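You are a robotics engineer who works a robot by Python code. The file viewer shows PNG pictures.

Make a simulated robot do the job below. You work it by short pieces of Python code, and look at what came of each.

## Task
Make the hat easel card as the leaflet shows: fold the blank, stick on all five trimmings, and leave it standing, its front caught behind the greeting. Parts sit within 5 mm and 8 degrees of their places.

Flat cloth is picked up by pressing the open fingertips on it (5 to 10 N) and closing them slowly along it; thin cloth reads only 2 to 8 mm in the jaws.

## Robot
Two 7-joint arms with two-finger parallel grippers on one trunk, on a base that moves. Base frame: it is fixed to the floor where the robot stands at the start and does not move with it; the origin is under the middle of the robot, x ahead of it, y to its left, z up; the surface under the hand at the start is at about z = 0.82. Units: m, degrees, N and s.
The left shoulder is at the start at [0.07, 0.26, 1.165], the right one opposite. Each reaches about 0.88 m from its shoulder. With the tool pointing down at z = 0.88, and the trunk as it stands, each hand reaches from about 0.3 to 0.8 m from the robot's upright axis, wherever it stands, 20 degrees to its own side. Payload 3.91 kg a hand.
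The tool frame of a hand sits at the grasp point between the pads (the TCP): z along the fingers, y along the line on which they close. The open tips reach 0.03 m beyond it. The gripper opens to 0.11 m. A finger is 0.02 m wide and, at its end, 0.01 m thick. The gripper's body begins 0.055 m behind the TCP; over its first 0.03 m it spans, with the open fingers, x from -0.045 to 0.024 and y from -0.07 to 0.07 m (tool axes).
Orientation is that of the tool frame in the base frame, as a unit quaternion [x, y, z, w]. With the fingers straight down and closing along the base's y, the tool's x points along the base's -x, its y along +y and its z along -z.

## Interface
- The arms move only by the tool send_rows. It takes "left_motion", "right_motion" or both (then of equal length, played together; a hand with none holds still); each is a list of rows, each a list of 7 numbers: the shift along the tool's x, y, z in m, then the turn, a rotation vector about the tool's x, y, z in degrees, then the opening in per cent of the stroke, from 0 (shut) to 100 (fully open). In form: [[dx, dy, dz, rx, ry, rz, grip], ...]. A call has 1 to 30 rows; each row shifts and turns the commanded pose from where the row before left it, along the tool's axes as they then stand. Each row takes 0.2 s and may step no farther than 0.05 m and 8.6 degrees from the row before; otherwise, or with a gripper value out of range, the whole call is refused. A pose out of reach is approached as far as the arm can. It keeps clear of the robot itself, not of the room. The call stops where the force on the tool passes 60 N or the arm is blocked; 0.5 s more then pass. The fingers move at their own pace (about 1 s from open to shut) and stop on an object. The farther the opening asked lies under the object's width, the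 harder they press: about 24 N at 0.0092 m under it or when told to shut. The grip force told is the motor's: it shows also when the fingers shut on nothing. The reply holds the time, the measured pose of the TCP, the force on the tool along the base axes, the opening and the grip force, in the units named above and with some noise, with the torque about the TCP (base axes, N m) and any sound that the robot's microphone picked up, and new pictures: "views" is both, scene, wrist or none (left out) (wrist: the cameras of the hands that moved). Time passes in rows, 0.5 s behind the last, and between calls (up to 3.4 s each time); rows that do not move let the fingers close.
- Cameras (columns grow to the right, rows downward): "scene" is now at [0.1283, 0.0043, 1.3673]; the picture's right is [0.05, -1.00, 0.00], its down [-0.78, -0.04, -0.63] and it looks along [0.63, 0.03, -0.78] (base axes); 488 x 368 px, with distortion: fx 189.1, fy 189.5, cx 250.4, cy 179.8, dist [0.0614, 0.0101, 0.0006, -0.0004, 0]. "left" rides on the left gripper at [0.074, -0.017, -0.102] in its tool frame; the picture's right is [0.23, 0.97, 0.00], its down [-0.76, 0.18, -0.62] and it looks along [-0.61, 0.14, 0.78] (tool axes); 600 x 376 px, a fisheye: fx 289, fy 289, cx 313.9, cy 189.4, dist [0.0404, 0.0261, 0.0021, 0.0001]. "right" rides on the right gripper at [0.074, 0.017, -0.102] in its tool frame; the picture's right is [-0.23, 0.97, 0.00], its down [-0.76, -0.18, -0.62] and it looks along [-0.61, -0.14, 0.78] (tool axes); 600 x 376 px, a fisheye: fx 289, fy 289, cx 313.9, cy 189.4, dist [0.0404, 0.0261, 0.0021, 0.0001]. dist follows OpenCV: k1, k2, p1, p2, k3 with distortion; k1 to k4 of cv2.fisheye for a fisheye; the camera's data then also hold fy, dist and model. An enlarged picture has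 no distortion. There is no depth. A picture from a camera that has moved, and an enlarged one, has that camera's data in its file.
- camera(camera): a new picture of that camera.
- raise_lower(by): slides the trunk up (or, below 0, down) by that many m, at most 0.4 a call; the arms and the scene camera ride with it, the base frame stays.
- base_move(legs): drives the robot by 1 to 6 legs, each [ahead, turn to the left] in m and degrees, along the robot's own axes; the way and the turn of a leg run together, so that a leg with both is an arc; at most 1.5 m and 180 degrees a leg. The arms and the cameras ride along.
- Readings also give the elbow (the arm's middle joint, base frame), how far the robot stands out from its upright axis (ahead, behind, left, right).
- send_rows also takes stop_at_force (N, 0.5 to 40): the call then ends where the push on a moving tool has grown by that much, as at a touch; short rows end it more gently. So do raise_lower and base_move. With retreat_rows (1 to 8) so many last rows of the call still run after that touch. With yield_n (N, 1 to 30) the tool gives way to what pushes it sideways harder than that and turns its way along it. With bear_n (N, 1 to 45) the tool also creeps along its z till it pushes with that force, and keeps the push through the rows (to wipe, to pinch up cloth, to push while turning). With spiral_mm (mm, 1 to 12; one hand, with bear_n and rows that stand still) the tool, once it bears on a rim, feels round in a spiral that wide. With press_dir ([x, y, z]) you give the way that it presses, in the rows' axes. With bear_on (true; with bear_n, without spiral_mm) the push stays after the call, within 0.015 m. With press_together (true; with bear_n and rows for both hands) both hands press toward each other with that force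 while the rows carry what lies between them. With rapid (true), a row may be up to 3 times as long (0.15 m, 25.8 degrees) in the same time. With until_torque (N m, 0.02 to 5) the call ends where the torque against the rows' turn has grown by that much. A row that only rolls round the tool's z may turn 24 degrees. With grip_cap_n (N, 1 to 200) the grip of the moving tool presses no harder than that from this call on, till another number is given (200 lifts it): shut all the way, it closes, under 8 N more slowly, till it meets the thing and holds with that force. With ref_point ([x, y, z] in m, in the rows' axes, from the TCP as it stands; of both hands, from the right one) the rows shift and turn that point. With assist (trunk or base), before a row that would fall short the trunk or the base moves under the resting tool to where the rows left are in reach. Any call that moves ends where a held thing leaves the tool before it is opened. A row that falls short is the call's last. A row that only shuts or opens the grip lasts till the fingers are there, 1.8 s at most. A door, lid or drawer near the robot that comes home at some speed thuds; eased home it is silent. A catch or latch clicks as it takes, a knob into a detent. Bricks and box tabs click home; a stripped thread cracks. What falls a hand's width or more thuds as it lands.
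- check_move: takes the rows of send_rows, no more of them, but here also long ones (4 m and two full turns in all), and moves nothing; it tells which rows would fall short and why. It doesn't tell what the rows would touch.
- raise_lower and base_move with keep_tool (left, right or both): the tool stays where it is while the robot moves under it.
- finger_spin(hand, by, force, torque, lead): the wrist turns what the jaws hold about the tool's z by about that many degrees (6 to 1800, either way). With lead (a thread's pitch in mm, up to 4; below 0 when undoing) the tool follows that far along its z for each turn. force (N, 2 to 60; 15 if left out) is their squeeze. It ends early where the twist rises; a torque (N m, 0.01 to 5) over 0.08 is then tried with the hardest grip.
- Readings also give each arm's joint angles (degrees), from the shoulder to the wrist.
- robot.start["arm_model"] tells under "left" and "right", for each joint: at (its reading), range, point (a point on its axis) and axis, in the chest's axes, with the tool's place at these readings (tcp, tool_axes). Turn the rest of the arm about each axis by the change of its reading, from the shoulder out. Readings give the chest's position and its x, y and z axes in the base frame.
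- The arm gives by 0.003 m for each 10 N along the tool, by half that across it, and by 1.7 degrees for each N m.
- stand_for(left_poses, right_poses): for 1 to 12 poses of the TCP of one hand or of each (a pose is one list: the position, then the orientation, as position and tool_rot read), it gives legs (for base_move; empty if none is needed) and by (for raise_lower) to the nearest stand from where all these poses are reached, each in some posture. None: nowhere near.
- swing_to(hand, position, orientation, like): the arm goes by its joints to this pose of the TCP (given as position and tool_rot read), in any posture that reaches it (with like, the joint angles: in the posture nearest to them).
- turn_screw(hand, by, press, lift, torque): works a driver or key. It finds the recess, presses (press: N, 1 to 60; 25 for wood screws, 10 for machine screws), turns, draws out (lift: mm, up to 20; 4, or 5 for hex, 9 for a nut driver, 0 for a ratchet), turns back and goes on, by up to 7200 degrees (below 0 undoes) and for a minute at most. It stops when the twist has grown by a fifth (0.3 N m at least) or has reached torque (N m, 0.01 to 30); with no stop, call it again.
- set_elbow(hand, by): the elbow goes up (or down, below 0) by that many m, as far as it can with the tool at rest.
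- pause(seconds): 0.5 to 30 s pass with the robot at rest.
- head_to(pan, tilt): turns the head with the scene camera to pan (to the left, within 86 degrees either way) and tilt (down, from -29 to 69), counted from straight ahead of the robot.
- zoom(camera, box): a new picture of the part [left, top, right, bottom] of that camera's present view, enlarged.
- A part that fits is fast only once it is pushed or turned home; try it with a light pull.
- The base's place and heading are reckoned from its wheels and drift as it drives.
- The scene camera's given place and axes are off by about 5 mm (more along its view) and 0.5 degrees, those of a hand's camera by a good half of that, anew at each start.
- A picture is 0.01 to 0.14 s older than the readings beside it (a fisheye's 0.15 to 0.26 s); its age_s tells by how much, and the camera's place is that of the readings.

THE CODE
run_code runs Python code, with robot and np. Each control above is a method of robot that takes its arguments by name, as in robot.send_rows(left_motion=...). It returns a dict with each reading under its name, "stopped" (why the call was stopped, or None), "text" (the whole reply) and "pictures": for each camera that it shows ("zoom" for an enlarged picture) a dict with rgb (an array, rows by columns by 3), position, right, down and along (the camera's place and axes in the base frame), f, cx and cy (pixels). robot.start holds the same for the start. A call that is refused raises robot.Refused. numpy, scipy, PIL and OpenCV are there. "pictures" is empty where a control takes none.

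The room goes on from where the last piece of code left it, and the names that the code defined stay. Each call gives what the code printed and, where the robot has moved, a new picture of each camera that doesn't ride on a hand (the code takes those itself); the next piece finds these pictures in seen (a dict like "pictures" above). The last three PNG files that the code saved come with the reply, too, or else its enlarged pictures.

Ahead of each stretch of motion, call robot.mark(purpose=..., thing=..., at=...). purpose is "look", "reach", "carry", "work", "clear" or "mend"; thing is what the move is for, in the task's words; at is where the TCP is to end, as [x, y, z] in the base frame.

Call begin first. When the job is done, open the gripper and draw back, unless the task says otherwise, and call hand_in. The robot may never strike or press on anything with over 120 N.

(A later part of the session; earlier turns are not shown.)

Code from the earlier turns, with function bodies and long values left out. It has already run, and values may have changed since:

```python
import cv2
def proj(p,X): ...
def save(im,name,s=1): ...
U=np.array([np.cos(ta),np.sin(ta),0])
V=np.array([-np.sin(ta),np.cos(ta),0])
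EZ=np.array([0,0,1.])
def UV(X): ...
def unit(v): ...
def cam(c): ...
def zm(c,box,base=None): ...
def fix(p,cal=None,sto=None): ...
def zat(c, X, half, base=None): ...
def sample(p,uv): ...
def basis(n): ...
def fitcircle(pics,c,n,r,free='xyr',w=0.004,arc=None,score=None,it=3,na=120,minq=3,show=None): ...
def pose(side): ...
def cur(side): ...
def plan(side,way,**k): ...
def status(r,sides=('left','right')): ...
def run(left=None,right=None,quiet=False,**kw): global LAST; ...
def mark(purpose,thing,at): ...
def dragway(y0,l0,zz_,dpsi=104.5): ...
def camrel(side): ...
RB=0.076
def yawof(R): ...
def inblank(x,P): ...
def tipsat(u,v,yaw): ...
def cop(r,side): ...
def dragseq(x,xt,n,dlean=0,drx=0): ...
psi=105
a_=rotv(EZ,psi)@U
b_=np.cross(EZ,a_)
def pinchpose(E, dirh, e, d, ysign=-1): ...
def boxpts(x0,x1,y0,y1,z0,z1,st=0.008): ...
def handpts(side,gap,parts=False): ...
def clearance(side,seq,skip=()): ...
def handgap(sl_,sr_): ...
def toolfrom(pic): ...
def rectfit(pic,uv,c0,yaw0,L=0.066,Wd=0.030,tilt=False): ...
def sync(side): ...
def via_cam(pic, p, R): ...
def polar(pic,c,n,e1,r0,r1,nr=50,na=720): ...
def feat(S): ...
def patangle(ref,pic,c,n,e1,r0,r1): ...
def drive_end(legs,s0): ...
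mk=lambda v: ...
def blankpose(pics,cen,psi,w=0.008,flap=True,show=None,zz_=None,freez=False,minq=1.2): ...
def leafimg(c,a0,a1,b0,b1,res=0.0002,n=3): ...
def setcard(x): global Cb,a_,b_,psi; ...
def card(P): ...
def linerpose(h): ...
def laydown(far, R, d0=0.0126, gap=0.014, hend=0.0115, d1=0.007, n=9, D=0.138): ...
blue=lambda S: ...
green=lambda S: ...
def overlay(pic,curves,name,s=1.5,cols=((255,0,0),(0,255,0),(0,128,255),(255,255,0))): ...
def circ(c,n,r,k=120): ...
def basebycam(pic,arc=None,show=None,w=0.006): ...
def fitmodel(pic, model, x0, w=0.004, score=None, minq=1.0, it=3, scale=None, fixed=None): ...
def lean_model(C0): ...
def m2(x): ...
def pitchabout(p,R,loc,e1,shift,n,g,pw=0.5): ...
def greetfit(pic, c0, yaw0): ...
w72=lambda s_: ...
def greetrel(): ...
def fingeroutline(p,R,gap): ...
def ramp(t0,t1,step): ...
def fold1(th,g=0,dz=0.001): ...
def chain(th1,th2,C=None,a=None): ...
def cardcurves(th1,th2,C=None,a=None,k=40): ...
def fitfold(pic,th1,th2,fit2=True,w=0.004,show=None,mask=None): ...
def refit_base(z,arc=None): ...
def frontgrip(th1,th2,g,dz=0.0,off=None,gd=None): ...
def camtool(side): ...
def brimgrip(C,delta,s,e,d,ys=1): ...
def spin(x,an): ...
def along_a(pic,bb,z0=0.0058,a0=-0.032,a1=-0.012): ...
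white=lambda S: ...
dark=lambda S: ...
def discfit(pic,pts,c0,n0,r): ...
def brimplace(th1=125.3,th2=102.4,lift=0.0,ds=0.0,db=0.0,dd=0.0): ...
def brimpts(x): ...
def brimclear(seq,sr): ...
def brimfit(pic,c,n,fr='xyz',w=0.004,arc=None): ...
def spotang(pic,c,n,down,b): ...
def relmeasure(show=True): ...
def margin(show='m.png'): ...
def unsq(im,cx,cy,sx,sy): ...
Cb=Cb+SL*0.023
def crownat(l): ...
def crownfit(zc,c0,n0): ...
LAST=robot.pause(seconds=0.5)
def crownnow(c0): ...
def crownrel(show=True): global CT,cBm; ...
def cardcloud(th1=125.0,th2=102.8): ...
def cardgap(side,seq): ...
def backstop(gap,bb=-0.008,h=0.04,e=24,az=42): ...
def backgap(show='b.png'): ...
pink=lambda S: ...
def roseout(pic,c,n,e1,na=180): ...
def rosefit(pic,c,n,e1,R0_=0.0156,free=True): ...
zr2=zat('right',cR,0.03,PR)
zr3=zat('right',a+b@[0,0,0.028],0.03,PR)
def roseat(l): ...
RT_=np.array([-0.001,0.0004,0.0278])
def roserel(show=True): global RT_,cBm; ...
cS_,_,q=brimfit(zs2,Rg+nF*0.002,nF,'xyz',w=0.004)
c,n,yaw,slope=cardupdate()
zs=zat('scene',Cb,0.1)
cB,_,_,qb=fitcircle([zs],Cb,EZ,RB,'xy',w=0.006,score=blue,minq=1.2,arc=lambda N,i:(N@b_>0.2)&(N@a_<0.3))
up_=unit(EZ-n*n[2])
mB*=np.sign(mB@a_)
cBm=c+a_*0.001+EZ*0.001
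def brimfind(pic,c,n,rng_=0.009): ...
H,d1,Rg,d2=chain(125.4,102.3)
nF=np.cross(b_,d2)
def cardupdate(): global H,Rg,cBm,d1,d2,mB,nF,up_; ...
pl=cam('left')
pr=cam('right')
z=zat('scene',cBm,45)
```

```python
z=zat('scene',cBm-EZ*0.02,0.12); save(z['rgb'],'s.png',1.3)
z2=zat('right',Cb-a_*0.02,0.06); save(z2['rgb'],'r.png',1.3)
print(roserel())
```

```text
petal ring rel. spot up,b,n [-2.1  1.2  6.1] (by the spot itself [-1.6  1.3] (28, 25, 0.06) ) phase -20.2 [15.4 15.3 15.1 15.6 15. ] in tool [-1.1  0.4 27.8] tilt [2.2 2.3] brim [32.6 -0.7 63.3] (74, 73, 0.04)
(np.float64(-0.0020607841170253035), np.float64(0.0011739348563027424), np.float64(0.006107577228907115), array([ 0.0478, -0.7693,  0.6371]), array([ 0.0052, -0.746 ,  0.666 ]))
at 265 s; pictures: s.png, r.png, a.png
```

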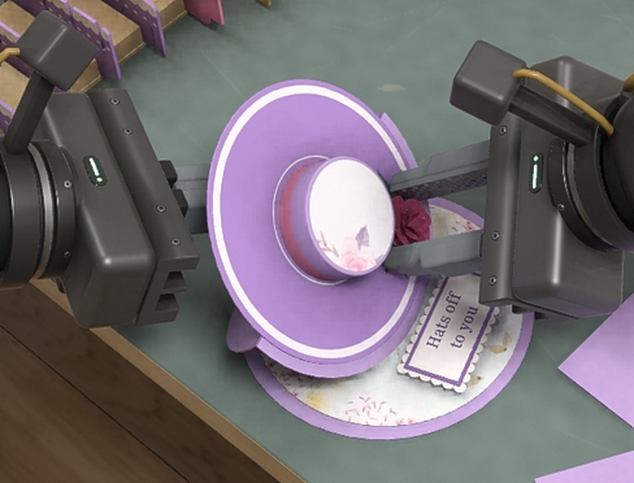

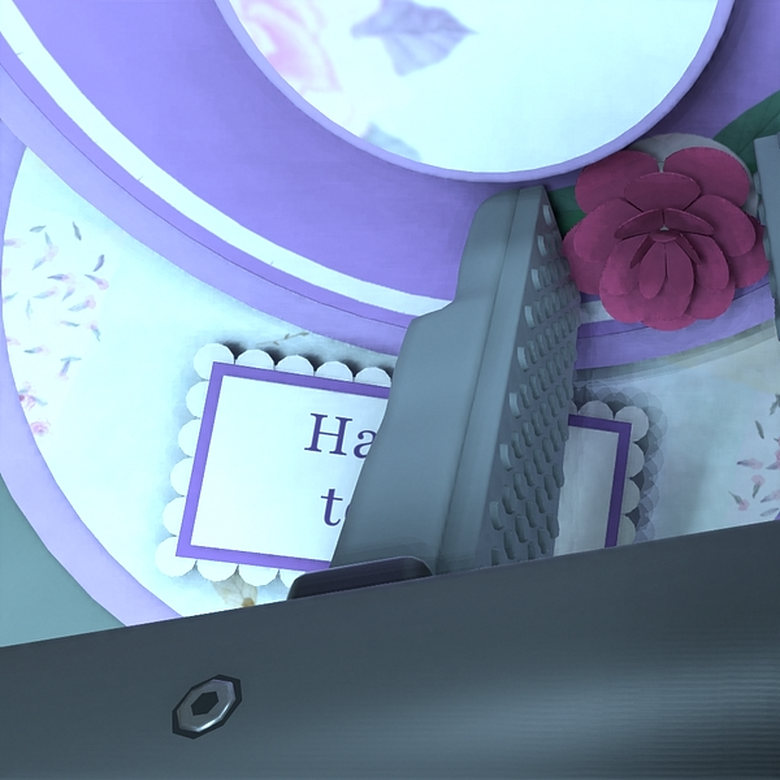

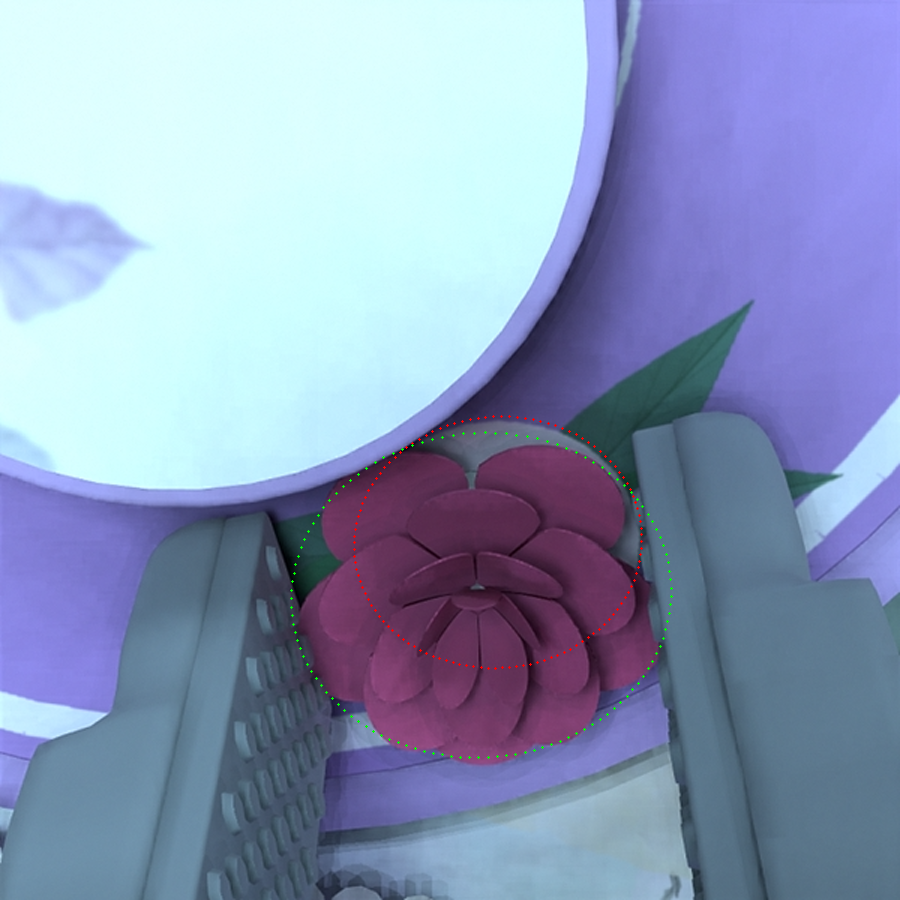

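```python
sync('right')
c=cur('right')
mark('work','rose',c[0]+nF*0.002)
r=run(right=[c]*6,bear_n=3)
sync('right')
status(r,('left',))
cardupdate()
print(roserel())
z=zat('scene',cBm-EZ*0.02,0.12); save(z['rgb'],'s.png',1.3)
z2=zat('right',Cb-a_*0.02,0.06); save(z2['rgb'],'r.png',1.3)
```

```text
right uvz [0.5509 0.6335 0.8732] err mm [ 0.3 -1.   1.6] deg 0.34 F [0.36, -1.58, 6.74] T [0.04, 0.02, 0.05] gap 0.0285 18.4 q [59.9, 20.2, -82.7, 85.4, -34.5, -13.3, -143.5]
t 266.0 stopped None chest z 1.2617 ["right joints allow a turn about the tool's z of: [340.0, -60.0]"]
left uvz [0.4986 0.713  0.8763] err mm [-0.8  2.4  2.5] deg 0.32 F [-1.25, 2.81, 2.27] T [-0.04, -0.05, -0.02] gap 0.0001 18.8 q [52.5, 42.2, -86.3, 91.9, -7.0, 4.4, -122.8]
t 266.0 stopped None chest z 1.2617 ["right joints allow a turn about the tool's z of: [340.0, -60.0]"]
base moved [-0.6  0.3  0. ] (32, 32, 0.05)
brim [29.7  1.1 61.3] yaw 108.2 slope 49.9 (105, 104, 0.06)
by right [31.3 -0.3 61.7] (75, 72, 0.04)
petal ring rel. spot up,b,n [-2.1  1.3  6.2] (by the spot itself [-1.6  1.3] (27, 25, 0.03) ) phase -20.5 [15.4 15.4 15.  15.7 15. ] in tool [-1.1  0.4 27.8] tilt [1.9 2.5] brim [31.3 -0.4 61.8] (73, 72, 0.04)
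(np.float64(-0.0020908031522017356), np.float64(0.0013334390880492028), np.float64(0.006211294372925624), array([ 0.0525, -0.7616,  0.6459]), array([ 0.0074, -0.7422,  0.6701]))
at 266 s; pictures: scene, a.png, s.png, r.png
```

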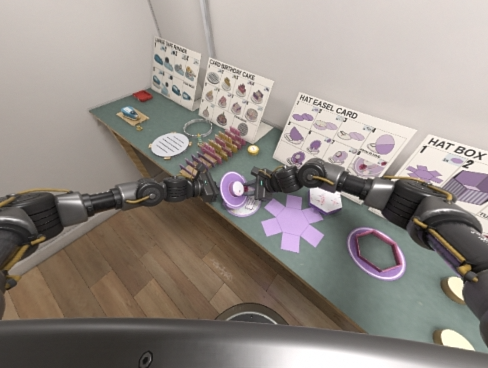

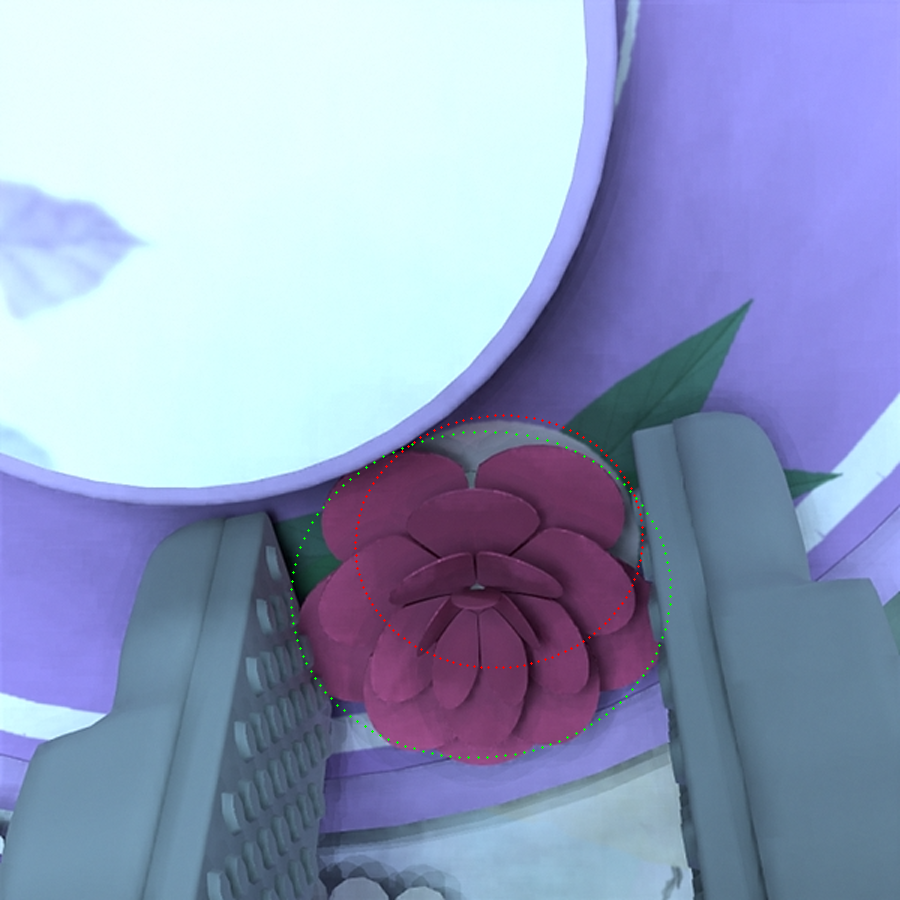

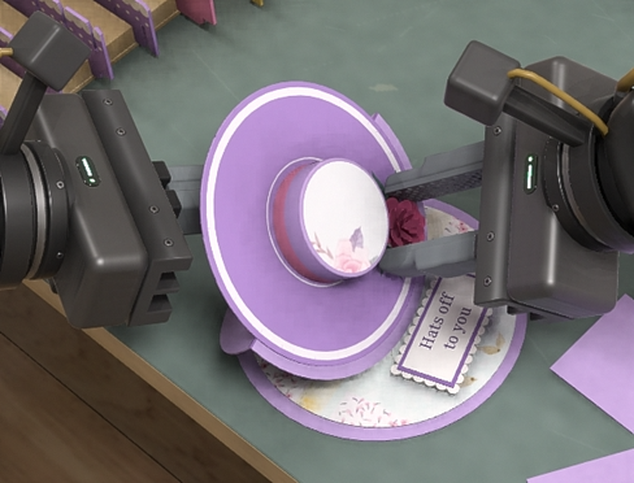

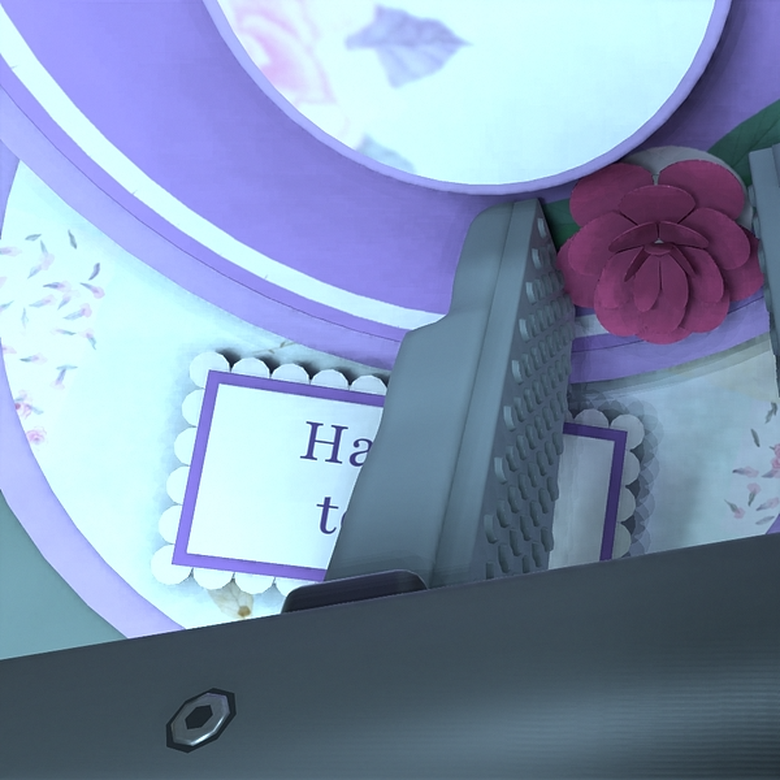

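```python
print(LAST['right_force'],LAST['right_mean force'],LAST['left_force'],LAST['left_mean force'])
cl=cur('left'); pl_,Rl_=pose('left')
print('left cmd',UV(cl[0]),'meas',UV(pl_),'tool z',Rl_[:,2],'tool x',Rl_[:,0],'tool y',Rl_[:,1])
print('a_',a_,'b_',b_,'mB',mB)
```

```text
[0.4, -2.1, 5.4] [0.36, -1.58, 6.74] [-1.7, 2.5, 2.0] [-1.25, 2.81, 2.27]
left cmd [0.5    0.7109 0.8738] meas [0.4986 0.713  0.8763] tool z [ 0.6963 -0.5947 -0.4018] tool x [ 0.3049 -0.2616  0.9157] tool y [-0.6497 -0.7602 -0.0008]
a_ [-0.067   0.9978  0.    ] b_ [-0.9978 -0.067   0.    ] mB [-0.0546  0.8133  0.5793]
at 266 s; pictures: none, as the robot has not moved
```

```python
cr_=cur('right'); cl=cur('left')
wl=[(cl[0]+mB*0.008,cl[1],cl[2])]
wr=[(cr_[0]+nF*0.004,cr_[1],cr_[2])]
sl=plan('left',wl,n=5); sr=plan('right',wr,n=5)
print(clearance('left',sl),cardgap('left',sl))
mark('work','rose',wr[0][0])
r=run(left=sl+[sl[-1]]*2,right=sr+[sr[-1]]*2)
cardupdate()
print(roserel())
z=zat('scene',cBm-EZ*0.02,0.12); save(z['rgb'],'s.png',1.3)
z2=zat('right',Cb-a_*0.02,0.06); save(z2['rgb'],'r.png',1.3)
```

```text
{'table': (19, 0), 'rack': (33, 4), 'card': (0, 0)} {'brim': [7, 8, 10, 11, 12], 'front': [12, 13, 15, 16, 16], 'back': [1, 1, 2, 4, 5], 'base': [33, 34, 36, 37, 37]}
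left uvz [0.4997 0.7197 0.8794] err mm [2.3 2.1 1. ] deg 0.17 F [-0.19, -0.01, 0.09] T [0.02, 0.02, 0.0] gap 0.0001 18.7 q [52.9, 42.9, -86.2, 92.0, -7.5, 5.0, -122.5]
right uvz [0.5518 0.6298 0.8724] err mm [-0.2 -0.7 -3.4] deg 0.25 F [-0.12, -0.09, 0.05] T [0.02, 0.0, 0.02] gap 0.0285 18.6 q [60.0, 20.7, -82.7, 86.0, -34.8, -13.4, -143.3]
t 267.5 stopped None chest z 1.2624 ["left joints allow a turn about the tool's z of: [60.0, -330.0]", "right joints allow a turn about the tool's z of: [350.0, -60.0]"]
base moved [-0.2 -0.1  0. ] (32, 32, 0.06)
brim [28.6  1.3 60.9] yaw 108.1 slope 48.3 (105, 103, 0.05)
by right [29.  -1.  61.8] (76, 71, 0.05)
petal ring rel. spot up,b,n [-3.2  1.3  6.2] (by the spot itself [-2.7  1.2] (31, 28, 0.03) ) phase -20.7 [15.4 15.6 15.  15.8 15.1] in tool [-0.9  0.3 27.8] tilt [0.4 2.2] brim [29.  -1.  61.9] (76, 71, 0.04)
(np.float64(-0.003214287529599632), np.float64(0.001277156392971702), np.float64(0.006221938304607319), array([ 0.0474, -0.7406,  0.6703]), array([ 0.0079, -0.7377,  0.6751]))
at 268 s; pictures: scene, a.png, s.png, r.png
```

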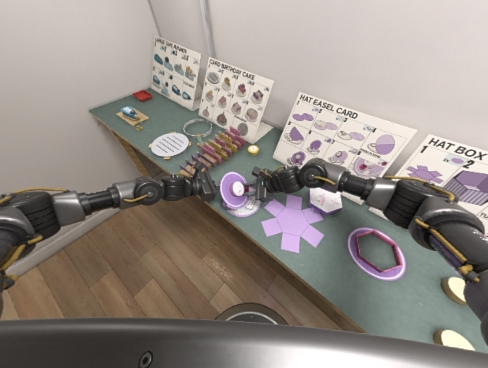

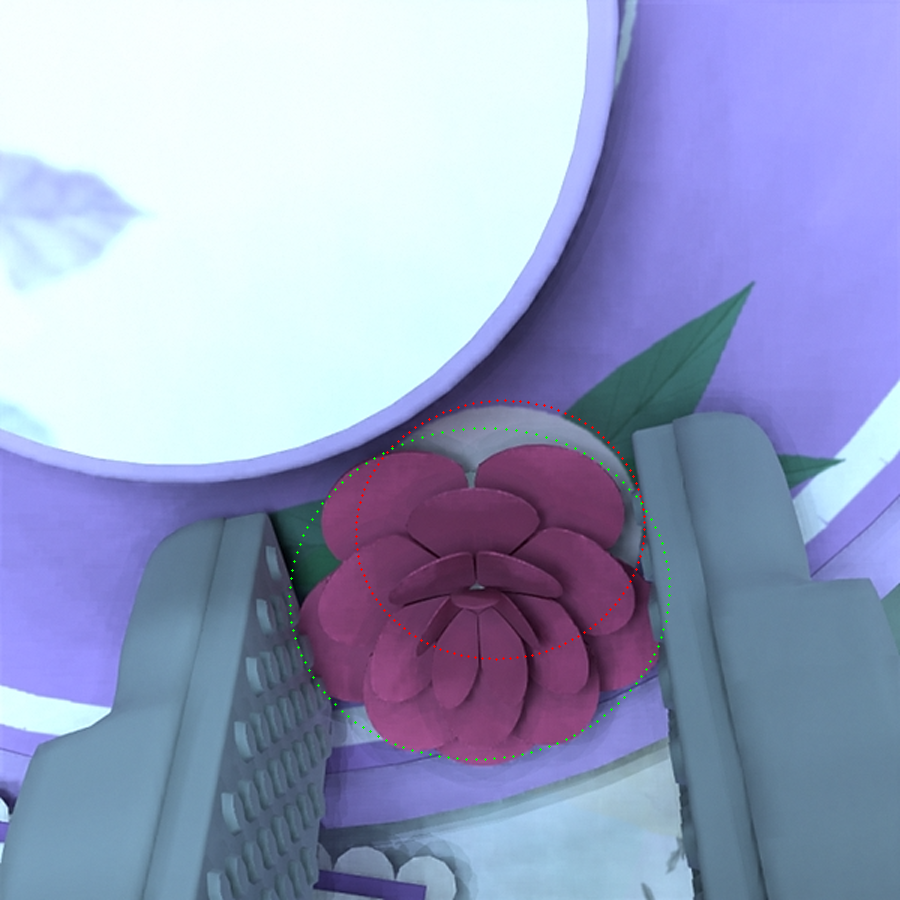

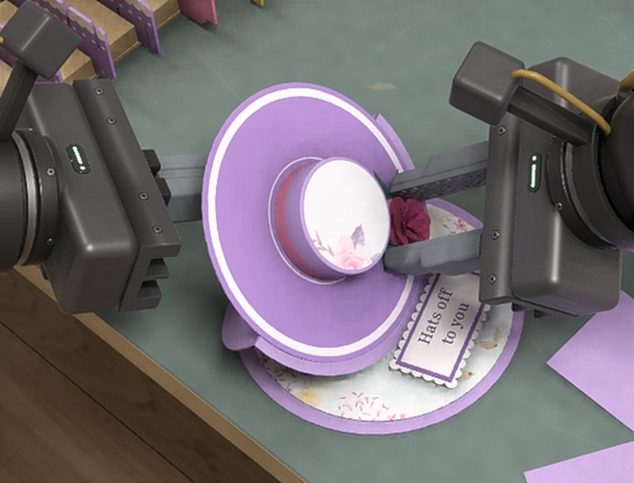

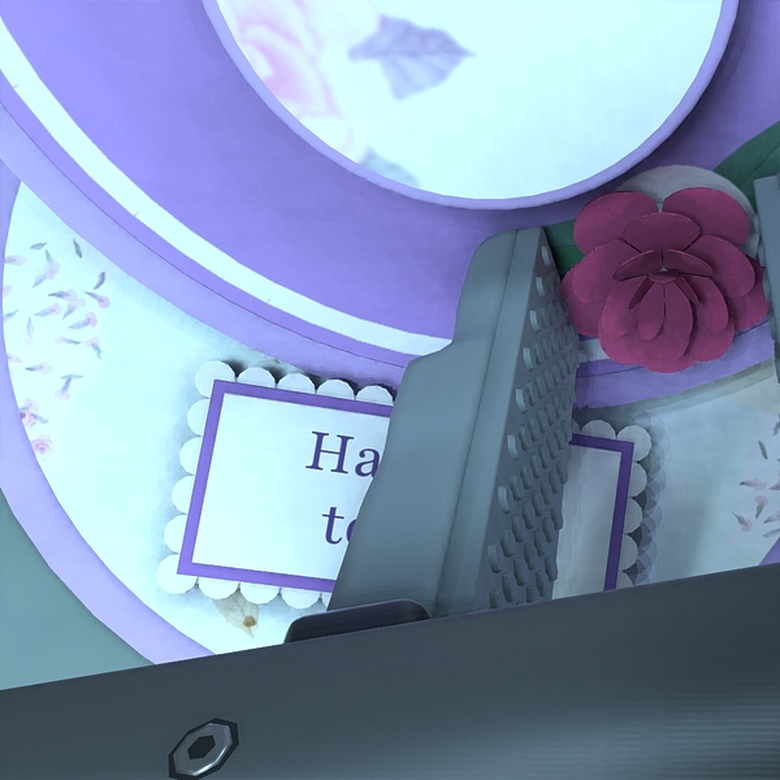

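```python
print('RT_',RT_*1000)
sync('right'); cr_=cur('right')
wr=[(cr_[0]+EZ*0.0035,cr_[1],cr_[2])]
sr=plan('right',wr,n=3)
mark('work','rose',wr[0][0])
r=run(right=sr+[sr[-1]]*2)
print(roserel())
z2=zat('right',Cb-a_*0.02,0.06); save(z2['rgb'],'r.png',1.3)
```

```text
RT_ [-1.   0.4 27.8]
right uvz [0.5509 0.63   0.8775] err mm [-0.8  0.4  1.6] deg 0.0 F [-0.1, 0.3, 0.6] T [-0.03, 0.06, -0.04] gap 0.0285 19.0 q [60.3, 20.8, -82.5, 86.6, -35.2, -13.6, -142.8]
t 268.6 stopped None chest z 1.2624 ["right joints allow a turn about the tool's z of: [360.0, -60.0]"]
petal ring rel. spot up,b,n [-1.3  1.2  9.1] (by the spot itself [-0.8  1.1] (31, 28, 0.04) ) phase -20.8 [15.4 15.6 15.  15.8 15.1] in tool [-0.9  0.3 27.8] tilt [0.5 2.2] brim [30.1  1.2 60.5] (77, 74, 0.04)
(np.float64(-0.0012597919884178891), np.float64(0.0011513717671527018), np.float64(0.009134182646096793), array([ 0.0451, -0.742 ,  0.6689]), array([ 0.007 , -0.7384,  0.6744]))
at 269 s; pictures: scene, a.png, r.png
```

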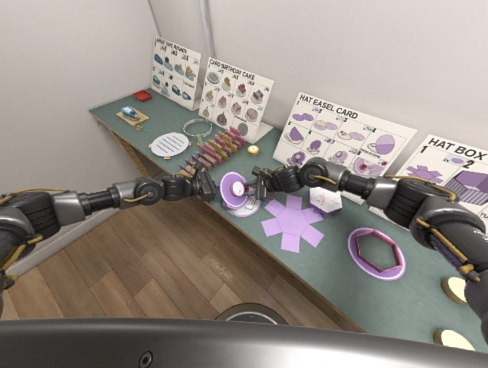

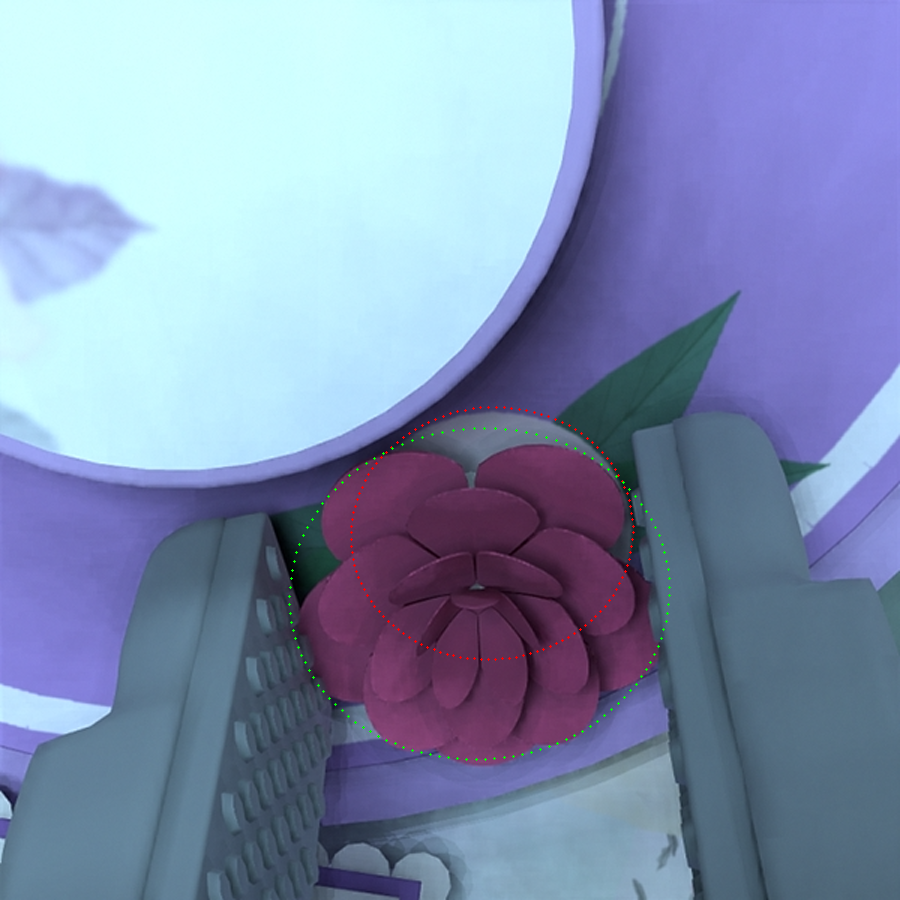

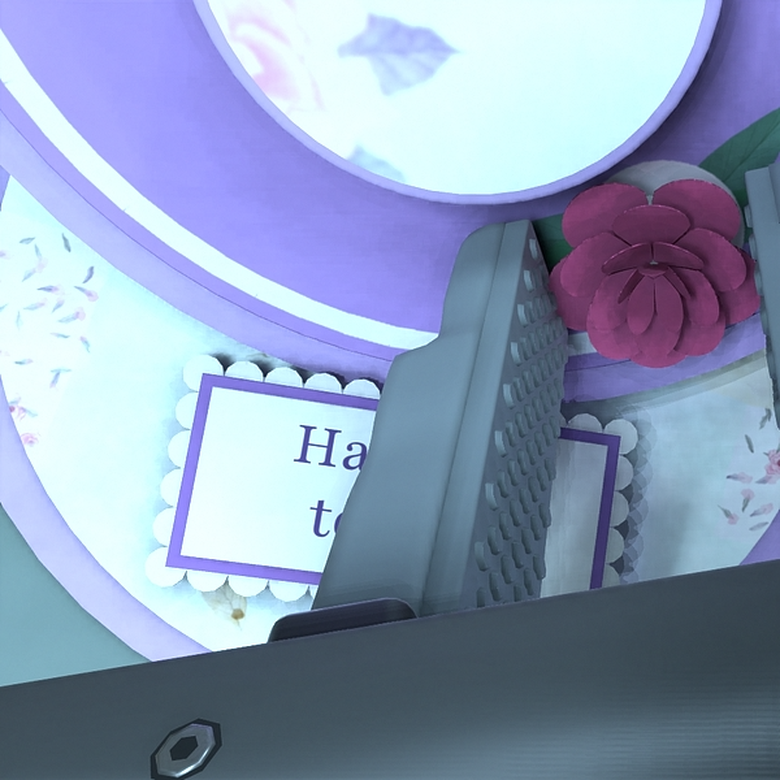

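```python
import linecache
fn=roserel.__code__.co_filename; print(fn, cardupdate.__code__.co_filename, cur.__code__.co_filename)
import re
pat=re.sub(r'\d+',r'\\d+',re.escape(fn))
keys=[k for k in linecache.cache if re.fullmatch(pat,k)]
print(len(keys),keys[:3],keys[-3:])
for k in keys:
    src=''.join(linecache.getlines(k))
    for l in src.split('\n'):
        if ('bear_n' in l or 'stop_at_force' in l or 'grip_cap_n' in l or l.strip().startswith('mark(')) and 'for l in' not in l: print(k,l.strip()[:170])
```

```text
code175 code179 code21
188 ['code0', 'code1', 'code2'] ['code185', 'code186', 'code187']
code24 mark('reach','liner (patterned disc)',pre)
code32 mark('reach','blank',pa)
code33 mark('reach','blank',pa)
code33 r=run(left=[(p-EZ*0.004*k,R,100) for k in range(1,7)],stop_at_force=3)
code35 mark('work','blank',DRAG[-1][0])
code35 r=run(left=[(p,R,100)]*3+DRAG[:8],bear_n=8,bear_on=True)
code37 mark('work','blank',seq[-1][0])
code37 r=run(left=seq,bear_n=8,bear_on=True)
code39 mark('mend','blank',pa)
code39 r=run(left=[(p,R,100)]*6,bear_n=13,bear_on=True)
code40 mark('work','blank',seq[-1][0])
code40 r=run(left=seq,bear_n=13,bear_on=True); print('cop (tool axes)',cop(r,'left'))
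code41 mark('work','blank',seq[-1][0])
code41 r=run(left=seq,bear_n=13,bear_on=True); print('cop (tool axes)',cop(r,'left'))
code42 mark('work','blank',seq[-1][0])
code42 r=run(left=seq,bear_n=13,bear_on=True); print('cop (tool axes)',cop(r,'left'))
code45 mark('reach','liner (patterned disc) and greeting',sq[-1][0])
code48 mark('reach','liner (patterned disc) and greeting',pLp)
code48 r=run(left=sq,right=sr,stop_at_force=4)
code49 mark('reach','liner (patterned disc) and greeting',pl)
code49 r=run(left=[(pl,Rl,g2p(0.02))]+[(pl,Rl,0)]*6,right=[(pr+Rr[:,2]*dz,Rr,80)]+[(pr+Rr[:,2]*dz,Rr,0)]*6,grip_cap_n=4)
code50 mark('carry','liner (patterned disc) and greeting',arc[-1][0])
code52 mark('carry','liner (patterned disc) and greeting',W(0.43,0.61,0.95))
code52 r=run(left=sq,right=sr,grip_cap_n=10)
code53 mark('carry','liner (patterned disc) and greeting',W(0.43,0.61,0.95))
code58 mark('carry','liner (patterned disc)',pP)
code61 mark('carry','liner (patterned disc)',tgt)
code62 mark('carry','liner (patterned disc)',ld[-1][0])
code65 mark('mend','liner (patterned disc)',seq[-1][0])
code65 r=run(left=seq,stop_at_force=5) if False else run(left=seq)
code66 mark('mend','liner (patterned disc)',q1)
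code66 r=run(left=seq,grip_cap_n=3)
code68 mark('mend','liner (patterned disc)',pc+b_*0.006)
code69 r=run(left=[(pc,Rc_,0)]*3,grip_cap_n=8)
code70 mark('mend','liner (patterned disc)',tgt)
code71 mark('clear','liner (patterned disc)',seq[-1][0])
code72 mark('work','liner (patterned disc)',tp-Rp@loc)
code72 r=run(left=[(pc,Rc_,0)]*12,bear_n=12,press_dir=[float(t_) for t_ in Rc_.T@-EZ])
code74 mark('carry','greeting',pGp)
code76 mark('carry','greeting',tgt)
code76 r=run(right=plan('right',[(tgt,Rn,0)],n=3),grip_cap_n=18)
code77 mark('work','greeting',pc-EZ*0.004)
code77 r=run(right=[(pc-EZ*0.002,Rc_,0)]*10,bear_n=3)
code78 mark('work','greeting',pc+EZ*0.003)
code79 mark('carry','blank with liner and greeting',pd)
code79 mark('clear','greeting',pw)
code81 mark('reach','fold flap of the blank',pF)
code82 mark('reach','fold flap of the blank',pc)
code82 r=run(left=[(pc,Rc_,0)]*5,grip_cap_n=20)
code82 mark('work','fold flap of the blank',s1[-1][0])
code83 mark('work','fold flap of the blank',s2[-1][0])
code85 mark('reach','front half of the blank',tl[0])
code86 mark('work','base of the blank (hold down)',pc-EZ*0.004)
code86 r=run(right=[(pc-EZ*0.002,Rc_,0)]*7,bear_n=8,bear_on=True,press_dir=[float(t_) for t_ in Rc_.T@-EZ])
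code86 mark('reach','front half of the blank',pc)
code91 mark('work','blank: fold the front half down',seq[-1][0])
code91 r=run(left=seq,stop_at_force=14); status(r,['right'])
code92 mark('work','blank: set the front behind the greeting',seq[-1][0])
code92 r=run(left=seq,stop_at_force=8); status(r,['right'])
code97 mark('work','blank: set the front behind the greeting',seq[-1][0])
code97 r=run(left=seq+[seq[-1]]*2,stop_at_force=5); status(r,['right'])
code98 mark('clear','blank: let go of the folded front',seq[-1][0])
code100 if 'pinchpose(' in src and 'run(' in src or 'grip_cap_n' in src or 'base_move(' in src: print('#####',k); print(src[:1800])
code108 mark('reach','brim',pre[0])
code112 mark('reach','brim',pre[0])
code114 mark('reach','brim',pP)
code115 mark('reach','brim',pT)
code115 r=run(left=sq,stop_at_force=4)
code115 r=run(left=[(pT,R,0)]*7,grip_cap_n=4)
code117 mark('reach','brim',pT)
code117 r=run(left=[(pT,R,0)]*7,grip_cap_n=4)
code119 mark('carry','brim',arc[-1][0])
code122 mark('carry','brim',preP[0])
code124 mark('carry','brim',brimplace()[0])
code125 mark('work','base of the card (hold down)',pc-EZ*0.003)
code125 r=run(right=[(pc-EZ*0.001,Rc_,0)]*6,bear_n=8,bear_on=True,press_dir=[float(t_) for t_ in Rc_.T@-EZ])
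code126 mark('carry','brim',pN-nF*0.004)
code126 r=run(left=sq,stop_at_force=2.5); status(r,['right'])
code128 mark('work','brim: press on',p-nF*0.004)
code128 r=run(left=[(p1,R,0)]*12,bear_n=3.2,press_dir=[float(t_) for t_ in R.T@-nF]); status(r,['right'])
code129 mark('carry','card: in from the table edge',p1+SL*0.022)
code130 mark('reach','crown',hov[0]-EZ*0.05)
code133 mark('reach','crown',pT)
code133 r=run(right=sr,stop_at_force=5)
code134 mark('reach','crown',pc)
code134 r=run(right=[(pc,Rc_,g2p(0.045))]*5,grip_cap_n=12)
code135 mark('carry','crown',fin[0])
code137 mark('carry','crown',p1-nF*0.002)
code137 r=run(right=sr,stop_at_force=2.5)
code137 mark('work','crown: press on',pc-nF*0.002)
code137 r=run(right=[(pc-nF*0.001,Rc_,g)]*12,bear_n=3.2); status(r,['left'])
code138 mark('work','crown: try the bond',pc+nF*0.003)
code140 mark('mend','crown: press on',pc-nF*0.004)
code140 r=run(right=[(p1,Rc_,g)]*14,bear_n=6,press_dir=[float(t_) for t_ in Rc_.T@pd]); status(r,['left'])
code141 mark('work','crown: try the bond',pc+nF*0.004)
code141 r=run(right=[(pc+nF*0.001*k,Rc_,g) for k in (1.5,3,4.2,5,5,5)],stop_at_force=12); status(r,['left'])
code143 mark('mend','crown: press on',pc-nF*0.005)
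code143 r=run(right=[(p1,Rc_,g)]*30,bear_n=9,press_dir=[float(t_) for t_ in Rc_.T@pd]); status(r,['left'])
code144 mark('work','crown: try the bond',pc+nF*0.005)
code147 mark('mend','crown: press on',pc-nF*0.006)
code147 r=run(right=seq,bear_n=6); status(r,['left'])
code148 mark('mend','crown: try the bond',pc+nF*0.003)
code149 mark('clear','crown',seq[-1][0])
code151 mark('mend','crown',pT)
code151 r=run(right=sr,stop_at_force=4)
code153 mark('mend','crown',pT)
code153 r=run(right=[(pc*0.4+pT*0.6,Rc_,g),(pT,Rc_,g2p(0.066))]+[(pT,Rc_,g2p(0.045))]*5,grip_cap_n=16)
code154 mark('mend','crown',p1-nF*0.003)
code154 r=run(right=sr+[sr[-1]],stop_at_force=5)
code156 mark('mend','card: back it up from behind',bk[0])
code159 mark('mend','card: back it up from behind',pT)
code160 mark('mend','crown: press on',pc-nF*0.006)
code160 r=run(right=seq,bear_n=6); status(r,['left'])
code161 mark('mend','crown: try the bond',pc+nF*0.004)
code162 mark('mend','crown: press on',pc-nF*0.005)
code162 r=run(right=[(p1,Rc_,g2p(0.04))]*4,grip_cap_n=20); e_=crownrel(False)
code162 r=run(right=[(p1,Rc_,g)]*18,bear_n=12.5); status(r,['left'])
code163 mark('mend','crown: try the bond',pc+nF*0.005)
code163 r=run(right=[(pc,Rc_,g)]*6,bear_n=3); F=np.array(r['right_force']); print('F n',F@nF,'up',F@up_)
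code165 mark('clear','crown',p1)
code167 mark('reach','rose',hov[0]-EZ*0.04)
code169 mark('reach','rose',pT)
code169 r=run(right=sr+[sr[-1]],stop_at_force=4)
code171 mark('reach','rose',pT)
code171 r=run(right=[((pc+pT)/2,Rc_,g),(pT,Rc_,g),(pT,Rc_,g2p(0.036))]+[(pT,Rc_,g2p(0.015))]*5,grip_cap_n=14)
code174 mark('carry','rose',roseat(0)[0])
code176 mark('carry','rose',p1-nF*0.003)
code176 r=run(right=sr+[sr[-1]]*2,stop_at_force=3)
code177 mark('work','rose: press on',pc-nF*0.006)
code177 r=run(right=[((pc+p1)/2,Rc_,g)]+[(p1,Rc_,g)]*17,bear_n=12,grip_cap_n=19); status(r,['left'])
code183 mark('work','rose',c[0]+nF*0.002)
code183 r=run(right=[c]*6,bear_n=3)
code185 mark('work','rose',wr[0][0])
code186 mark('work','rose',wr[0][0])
at 269 s; pictures: none, as the robot has not moved
```

```python
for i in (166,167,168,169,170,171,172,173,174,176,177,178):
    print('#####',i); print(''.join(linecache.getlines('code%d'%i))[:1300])
z=zm('scene',[262,88,422,215]); save(z['rgb'],'leaf.png',1.3)
```

```text
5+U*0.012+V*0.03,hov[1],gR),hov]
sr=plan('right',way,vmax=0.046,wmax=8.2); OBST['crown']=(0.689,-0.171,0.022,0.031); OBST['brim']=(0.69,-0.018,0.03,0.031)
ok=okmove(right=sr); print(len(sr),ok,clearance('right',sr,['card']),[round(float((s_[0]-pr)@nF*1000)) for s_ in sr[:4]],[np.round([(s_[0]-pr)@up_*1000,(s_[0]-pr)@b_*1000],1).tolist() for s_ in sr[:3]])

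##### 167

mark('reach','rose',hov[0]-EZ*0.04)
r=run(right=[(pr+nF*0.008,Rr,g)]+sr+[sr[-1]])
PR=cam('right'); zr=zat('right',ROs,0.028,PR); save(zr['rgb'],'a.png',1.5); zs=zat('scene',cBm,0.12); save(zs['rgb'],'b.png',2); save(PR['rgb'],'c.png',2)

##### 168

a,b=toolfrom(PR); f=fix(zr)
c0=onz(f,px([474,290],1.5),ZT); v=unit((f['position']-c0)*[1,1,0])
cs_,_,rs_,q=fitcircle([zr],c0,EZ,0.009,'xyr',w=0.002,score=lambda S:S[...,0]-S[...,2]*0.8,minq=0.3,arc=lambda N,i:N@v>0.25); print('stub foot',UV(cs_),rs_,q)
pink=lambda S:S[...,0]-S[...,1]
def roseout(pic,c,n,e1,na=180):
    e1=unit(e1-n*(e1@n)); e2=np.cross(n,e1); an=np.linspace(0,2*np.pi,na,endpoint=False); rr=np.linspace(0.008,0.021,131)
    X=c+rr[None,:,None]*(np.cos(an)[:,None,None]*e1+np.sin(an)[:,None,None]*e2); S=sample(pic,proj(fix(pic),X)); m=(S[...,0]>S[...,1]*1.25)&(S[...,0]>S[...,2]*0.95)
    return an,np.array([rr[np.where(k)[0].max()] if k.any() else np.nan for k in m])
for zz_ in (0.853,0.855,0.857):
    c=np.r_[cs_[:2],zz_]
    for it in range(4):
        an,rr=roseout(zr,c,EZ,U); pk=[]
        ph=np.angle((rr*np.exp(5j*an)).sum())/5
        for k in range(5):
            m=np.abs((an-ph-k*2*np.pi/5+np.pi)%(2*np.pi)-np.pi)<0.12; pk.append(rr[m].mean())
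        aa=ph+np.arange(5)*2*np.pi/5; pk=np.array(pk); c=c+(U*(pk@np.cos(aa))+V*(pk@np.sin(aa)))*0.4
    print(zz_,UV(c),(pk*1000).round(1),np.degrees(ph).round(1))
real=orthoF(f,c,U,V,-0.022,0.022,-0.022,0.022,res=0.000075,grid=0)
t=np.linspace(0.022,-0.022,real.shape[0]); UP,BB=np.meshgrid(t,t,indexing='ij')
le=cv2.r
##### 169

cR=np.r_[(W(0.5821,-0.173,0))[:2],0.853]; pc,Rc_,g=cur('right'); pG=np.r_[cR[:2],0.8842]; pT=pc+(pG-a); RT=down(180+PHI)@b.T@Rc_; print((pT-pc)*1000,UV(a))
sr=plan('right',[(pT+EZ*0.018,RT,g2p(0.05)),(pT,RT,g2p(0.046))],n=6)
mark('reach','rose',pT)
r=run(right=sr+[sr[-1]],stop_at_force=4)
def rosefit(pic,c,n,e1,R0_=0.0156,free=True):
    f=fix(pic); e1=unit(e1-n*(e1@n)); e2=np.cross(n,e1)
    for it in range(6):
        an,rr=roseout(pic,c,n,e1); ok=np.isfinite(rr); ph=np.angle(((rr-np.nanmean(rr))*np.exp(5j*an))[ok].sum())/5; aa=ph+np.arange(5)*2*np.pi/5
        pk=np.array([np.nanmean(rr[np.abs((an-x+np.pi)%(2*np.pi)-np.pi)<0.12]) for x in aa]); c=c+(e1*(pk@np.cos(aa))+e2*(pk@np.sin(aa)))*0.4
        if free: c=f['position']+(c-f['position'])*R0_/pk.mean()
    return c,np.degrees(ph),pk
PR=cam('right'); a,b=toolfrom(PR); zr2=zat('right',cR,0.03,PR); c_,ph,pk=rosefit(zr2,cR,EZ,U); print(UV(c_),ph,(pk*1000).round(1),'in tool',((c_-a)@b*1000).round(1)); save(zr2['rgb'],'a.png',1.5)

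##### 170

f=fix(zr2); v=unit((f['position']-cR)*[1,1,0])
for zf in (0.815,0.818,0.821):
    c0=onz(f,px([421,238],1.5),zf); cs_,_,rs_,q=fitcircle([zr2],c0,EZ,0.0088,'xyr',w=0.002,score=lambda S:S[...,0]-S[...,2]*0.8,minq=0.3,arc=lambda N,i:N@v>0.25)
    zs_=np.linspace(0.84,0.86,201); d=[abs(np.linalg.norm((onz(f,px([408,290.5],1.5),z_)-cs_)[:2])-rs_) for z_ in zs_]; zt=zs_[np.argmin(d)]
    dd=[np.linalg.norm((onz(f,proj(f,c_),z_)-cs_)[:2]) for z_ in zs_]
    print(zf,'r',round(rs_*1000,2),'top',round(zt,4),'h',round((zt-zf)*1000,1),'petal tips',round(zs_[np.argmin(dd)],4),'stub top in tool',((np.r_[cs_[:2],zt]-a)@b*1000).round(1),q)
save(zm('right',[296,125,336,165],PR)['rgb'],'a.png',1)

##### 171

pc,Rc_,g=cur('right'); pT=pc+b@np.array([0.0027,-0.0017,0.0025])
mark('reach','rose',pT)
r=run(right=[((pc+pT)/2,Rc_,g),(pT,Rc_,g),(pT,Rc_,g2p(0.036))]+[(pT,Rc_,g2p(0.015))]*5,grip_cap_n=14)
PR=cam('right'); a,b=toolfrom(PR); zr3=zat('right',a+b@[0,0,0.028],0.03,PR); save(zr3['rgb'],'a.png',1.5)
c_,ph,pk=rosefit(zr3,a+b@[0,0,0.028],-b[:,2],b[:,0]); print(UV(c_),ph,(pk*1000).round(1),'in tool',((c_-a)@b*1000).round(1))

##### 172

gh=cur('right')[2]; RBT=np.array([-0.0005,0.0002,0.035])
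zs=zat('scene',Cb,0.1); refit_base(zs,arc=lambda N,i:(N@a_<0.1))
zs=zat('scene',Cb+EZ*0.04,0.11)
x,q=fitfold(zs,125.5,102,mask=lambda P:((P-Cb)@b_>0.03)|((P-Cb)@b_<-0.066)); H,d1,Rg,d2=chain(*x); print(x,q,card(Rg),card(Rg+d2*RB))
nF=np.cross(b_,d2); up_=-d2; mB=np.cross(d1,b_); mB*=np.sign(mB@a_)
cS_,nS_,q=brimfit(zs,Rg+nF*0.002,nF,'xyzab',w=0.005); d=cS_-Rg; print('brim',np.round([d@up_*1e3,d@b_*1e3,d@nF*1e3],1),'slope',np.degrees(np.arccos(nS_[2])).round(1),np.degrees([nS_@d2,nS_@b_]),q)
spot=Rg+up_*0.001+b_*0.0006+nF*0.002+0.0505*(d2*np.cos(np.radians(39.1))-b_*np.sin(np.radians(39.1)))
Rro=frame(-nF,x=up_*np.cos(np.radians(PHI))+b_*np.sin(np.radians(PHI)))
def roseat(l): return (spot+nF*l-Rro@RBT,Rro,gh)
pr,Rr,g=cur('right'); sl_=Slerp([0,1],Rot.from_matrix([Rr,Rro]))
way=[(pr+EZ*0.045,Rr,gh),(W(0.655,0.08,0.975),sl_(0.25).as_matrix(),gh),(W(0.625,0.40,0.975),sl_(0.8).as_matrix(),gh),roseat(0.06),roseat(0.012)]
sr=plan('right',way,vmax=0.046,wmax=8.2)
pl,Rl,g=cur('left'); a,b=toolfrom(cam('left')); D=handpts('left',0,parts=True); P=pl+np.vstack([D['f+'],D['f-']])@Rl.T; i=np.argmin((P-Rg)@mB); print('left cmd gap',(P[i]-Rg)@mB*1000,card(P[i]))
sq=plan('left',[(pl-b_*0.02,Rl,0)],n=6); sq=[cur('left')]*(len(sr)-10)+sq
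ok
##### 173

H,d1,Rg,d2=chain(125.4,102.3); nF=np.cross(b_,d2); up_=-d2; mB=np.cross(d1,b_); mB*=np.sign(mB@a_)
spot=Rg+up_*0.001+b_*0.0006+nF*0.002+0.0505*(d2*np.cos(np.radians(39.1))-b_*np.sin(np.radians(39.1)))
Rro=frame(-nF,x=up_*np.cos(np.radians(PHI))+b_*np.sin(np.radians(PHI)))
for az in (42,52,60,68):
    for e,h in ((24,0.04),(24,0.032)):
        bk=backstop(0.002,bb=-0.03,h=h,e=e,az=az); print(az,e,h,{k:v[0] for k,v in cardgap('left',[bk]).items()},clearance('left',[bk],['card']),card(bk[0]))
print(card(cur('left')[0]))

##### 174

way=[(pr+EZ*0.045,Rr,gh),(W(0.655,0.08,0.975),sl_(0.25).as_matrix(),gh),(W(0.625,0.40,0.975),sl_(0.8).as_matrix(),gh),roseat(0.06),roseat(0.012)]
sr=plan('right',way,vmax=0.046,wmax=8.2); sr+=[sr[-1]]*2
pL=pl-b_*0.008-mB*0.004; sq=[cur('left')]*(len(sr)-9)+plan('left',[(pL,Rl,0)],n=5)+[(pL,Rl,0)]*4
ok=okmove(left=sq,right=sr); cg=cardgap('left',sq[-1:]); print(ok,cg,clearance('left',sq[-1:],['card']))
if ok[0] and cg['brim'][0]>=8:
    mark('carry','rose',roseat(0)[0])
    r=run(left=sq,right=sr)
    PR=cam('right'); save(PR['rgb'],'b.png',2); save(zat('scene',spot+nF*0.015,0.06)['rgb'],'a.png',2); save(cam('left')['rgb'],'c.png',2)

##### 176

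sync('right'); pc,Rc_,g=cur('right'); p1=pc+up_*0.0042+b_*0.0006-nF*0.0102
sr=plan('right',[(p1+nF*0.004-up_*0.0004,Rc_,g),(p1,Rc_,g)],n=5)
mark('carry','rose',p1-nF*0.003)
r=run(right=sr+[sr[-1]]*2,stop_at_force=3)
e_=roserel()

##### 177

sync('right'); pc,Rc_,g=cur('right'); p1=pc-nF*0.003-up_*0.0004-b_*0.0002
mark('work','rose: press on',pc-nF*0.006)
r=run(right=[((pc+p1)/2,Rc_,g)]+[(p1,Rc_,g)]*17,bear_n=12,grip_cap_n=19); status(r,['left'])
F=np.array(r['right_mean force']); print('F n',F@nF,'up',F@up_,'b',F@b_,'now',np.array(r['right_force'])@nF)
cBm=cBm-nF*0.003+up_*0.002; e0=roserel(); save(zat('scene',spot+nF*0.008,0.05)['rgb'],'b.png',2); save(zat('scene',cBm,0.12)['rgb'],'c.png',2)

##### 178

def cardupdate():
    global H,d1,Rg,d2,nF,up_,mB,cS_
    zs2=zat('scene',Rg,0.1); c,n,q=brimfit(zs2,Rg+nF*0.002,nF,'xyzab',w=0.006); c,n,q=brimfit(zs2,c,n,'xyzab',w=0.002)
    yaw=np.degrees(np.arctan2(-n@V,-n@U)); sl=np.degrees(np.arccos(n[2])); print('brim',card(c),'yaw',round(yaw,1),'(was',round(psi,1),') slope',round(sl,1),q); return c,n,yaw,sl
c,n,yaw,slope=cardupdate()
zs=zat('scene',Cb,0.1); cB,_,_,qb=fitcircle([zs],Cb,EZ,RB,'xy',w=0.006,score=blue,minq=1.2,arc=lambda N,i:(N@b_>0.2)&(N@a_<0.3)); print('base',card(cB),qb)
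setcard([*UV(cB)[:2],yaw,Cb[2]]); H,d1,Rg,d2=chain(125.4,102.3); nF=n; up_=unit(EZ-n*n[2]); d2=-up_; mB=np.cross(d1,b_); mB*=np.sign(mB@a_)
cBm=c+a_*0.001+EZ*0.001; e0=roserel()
at 269 s; pictures: leaf.png
```

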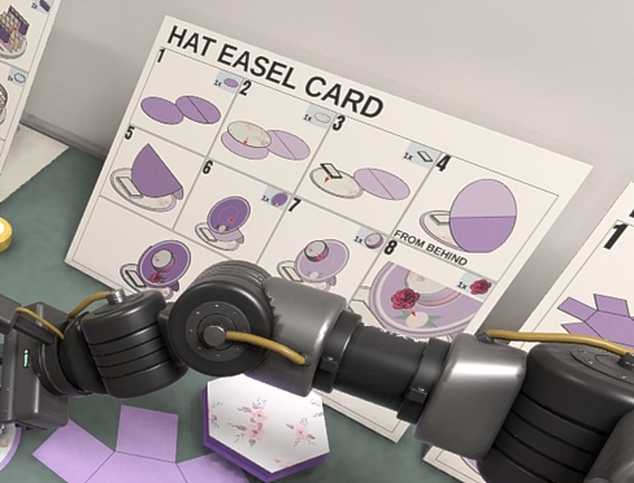

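```python
PR=cam('right'); a,b=toolfrom(PR); zr4=zat('right',a+b@[0,0,0.028],0.03,PR)
print(zr2['rgb'].shape,zr3['rgb'].shape,zr4['rgb'].shape)
def toolview(z,res=0.00006,h=0.02,zz=0.0278):
    # the picture laid on the plane z=zz of the tool frame in which it was taken
    f=fix(z); return f
H_=min(z['rgb'].shape[0] for z in (zr2,zr3,zr4))
save(np.hstack([cv2.resize(z['rgb'],(600,600)) for z in (zr2,zr3,zr4)]),'a.png',1)
H,d1,Rg,_=chain(125.4,102.3)
print(backgap('b.png'))
```

```text
(600, 600, 3) (600, 600, 3) (600, 600, 3)
panel shift [ 2.4 -1.7  1.9] 24 gap 4.1 touch at [ 52.2 -19.1  38.6]
0.00414847991518424
at 269 s; pictures: a.png, b.png
```

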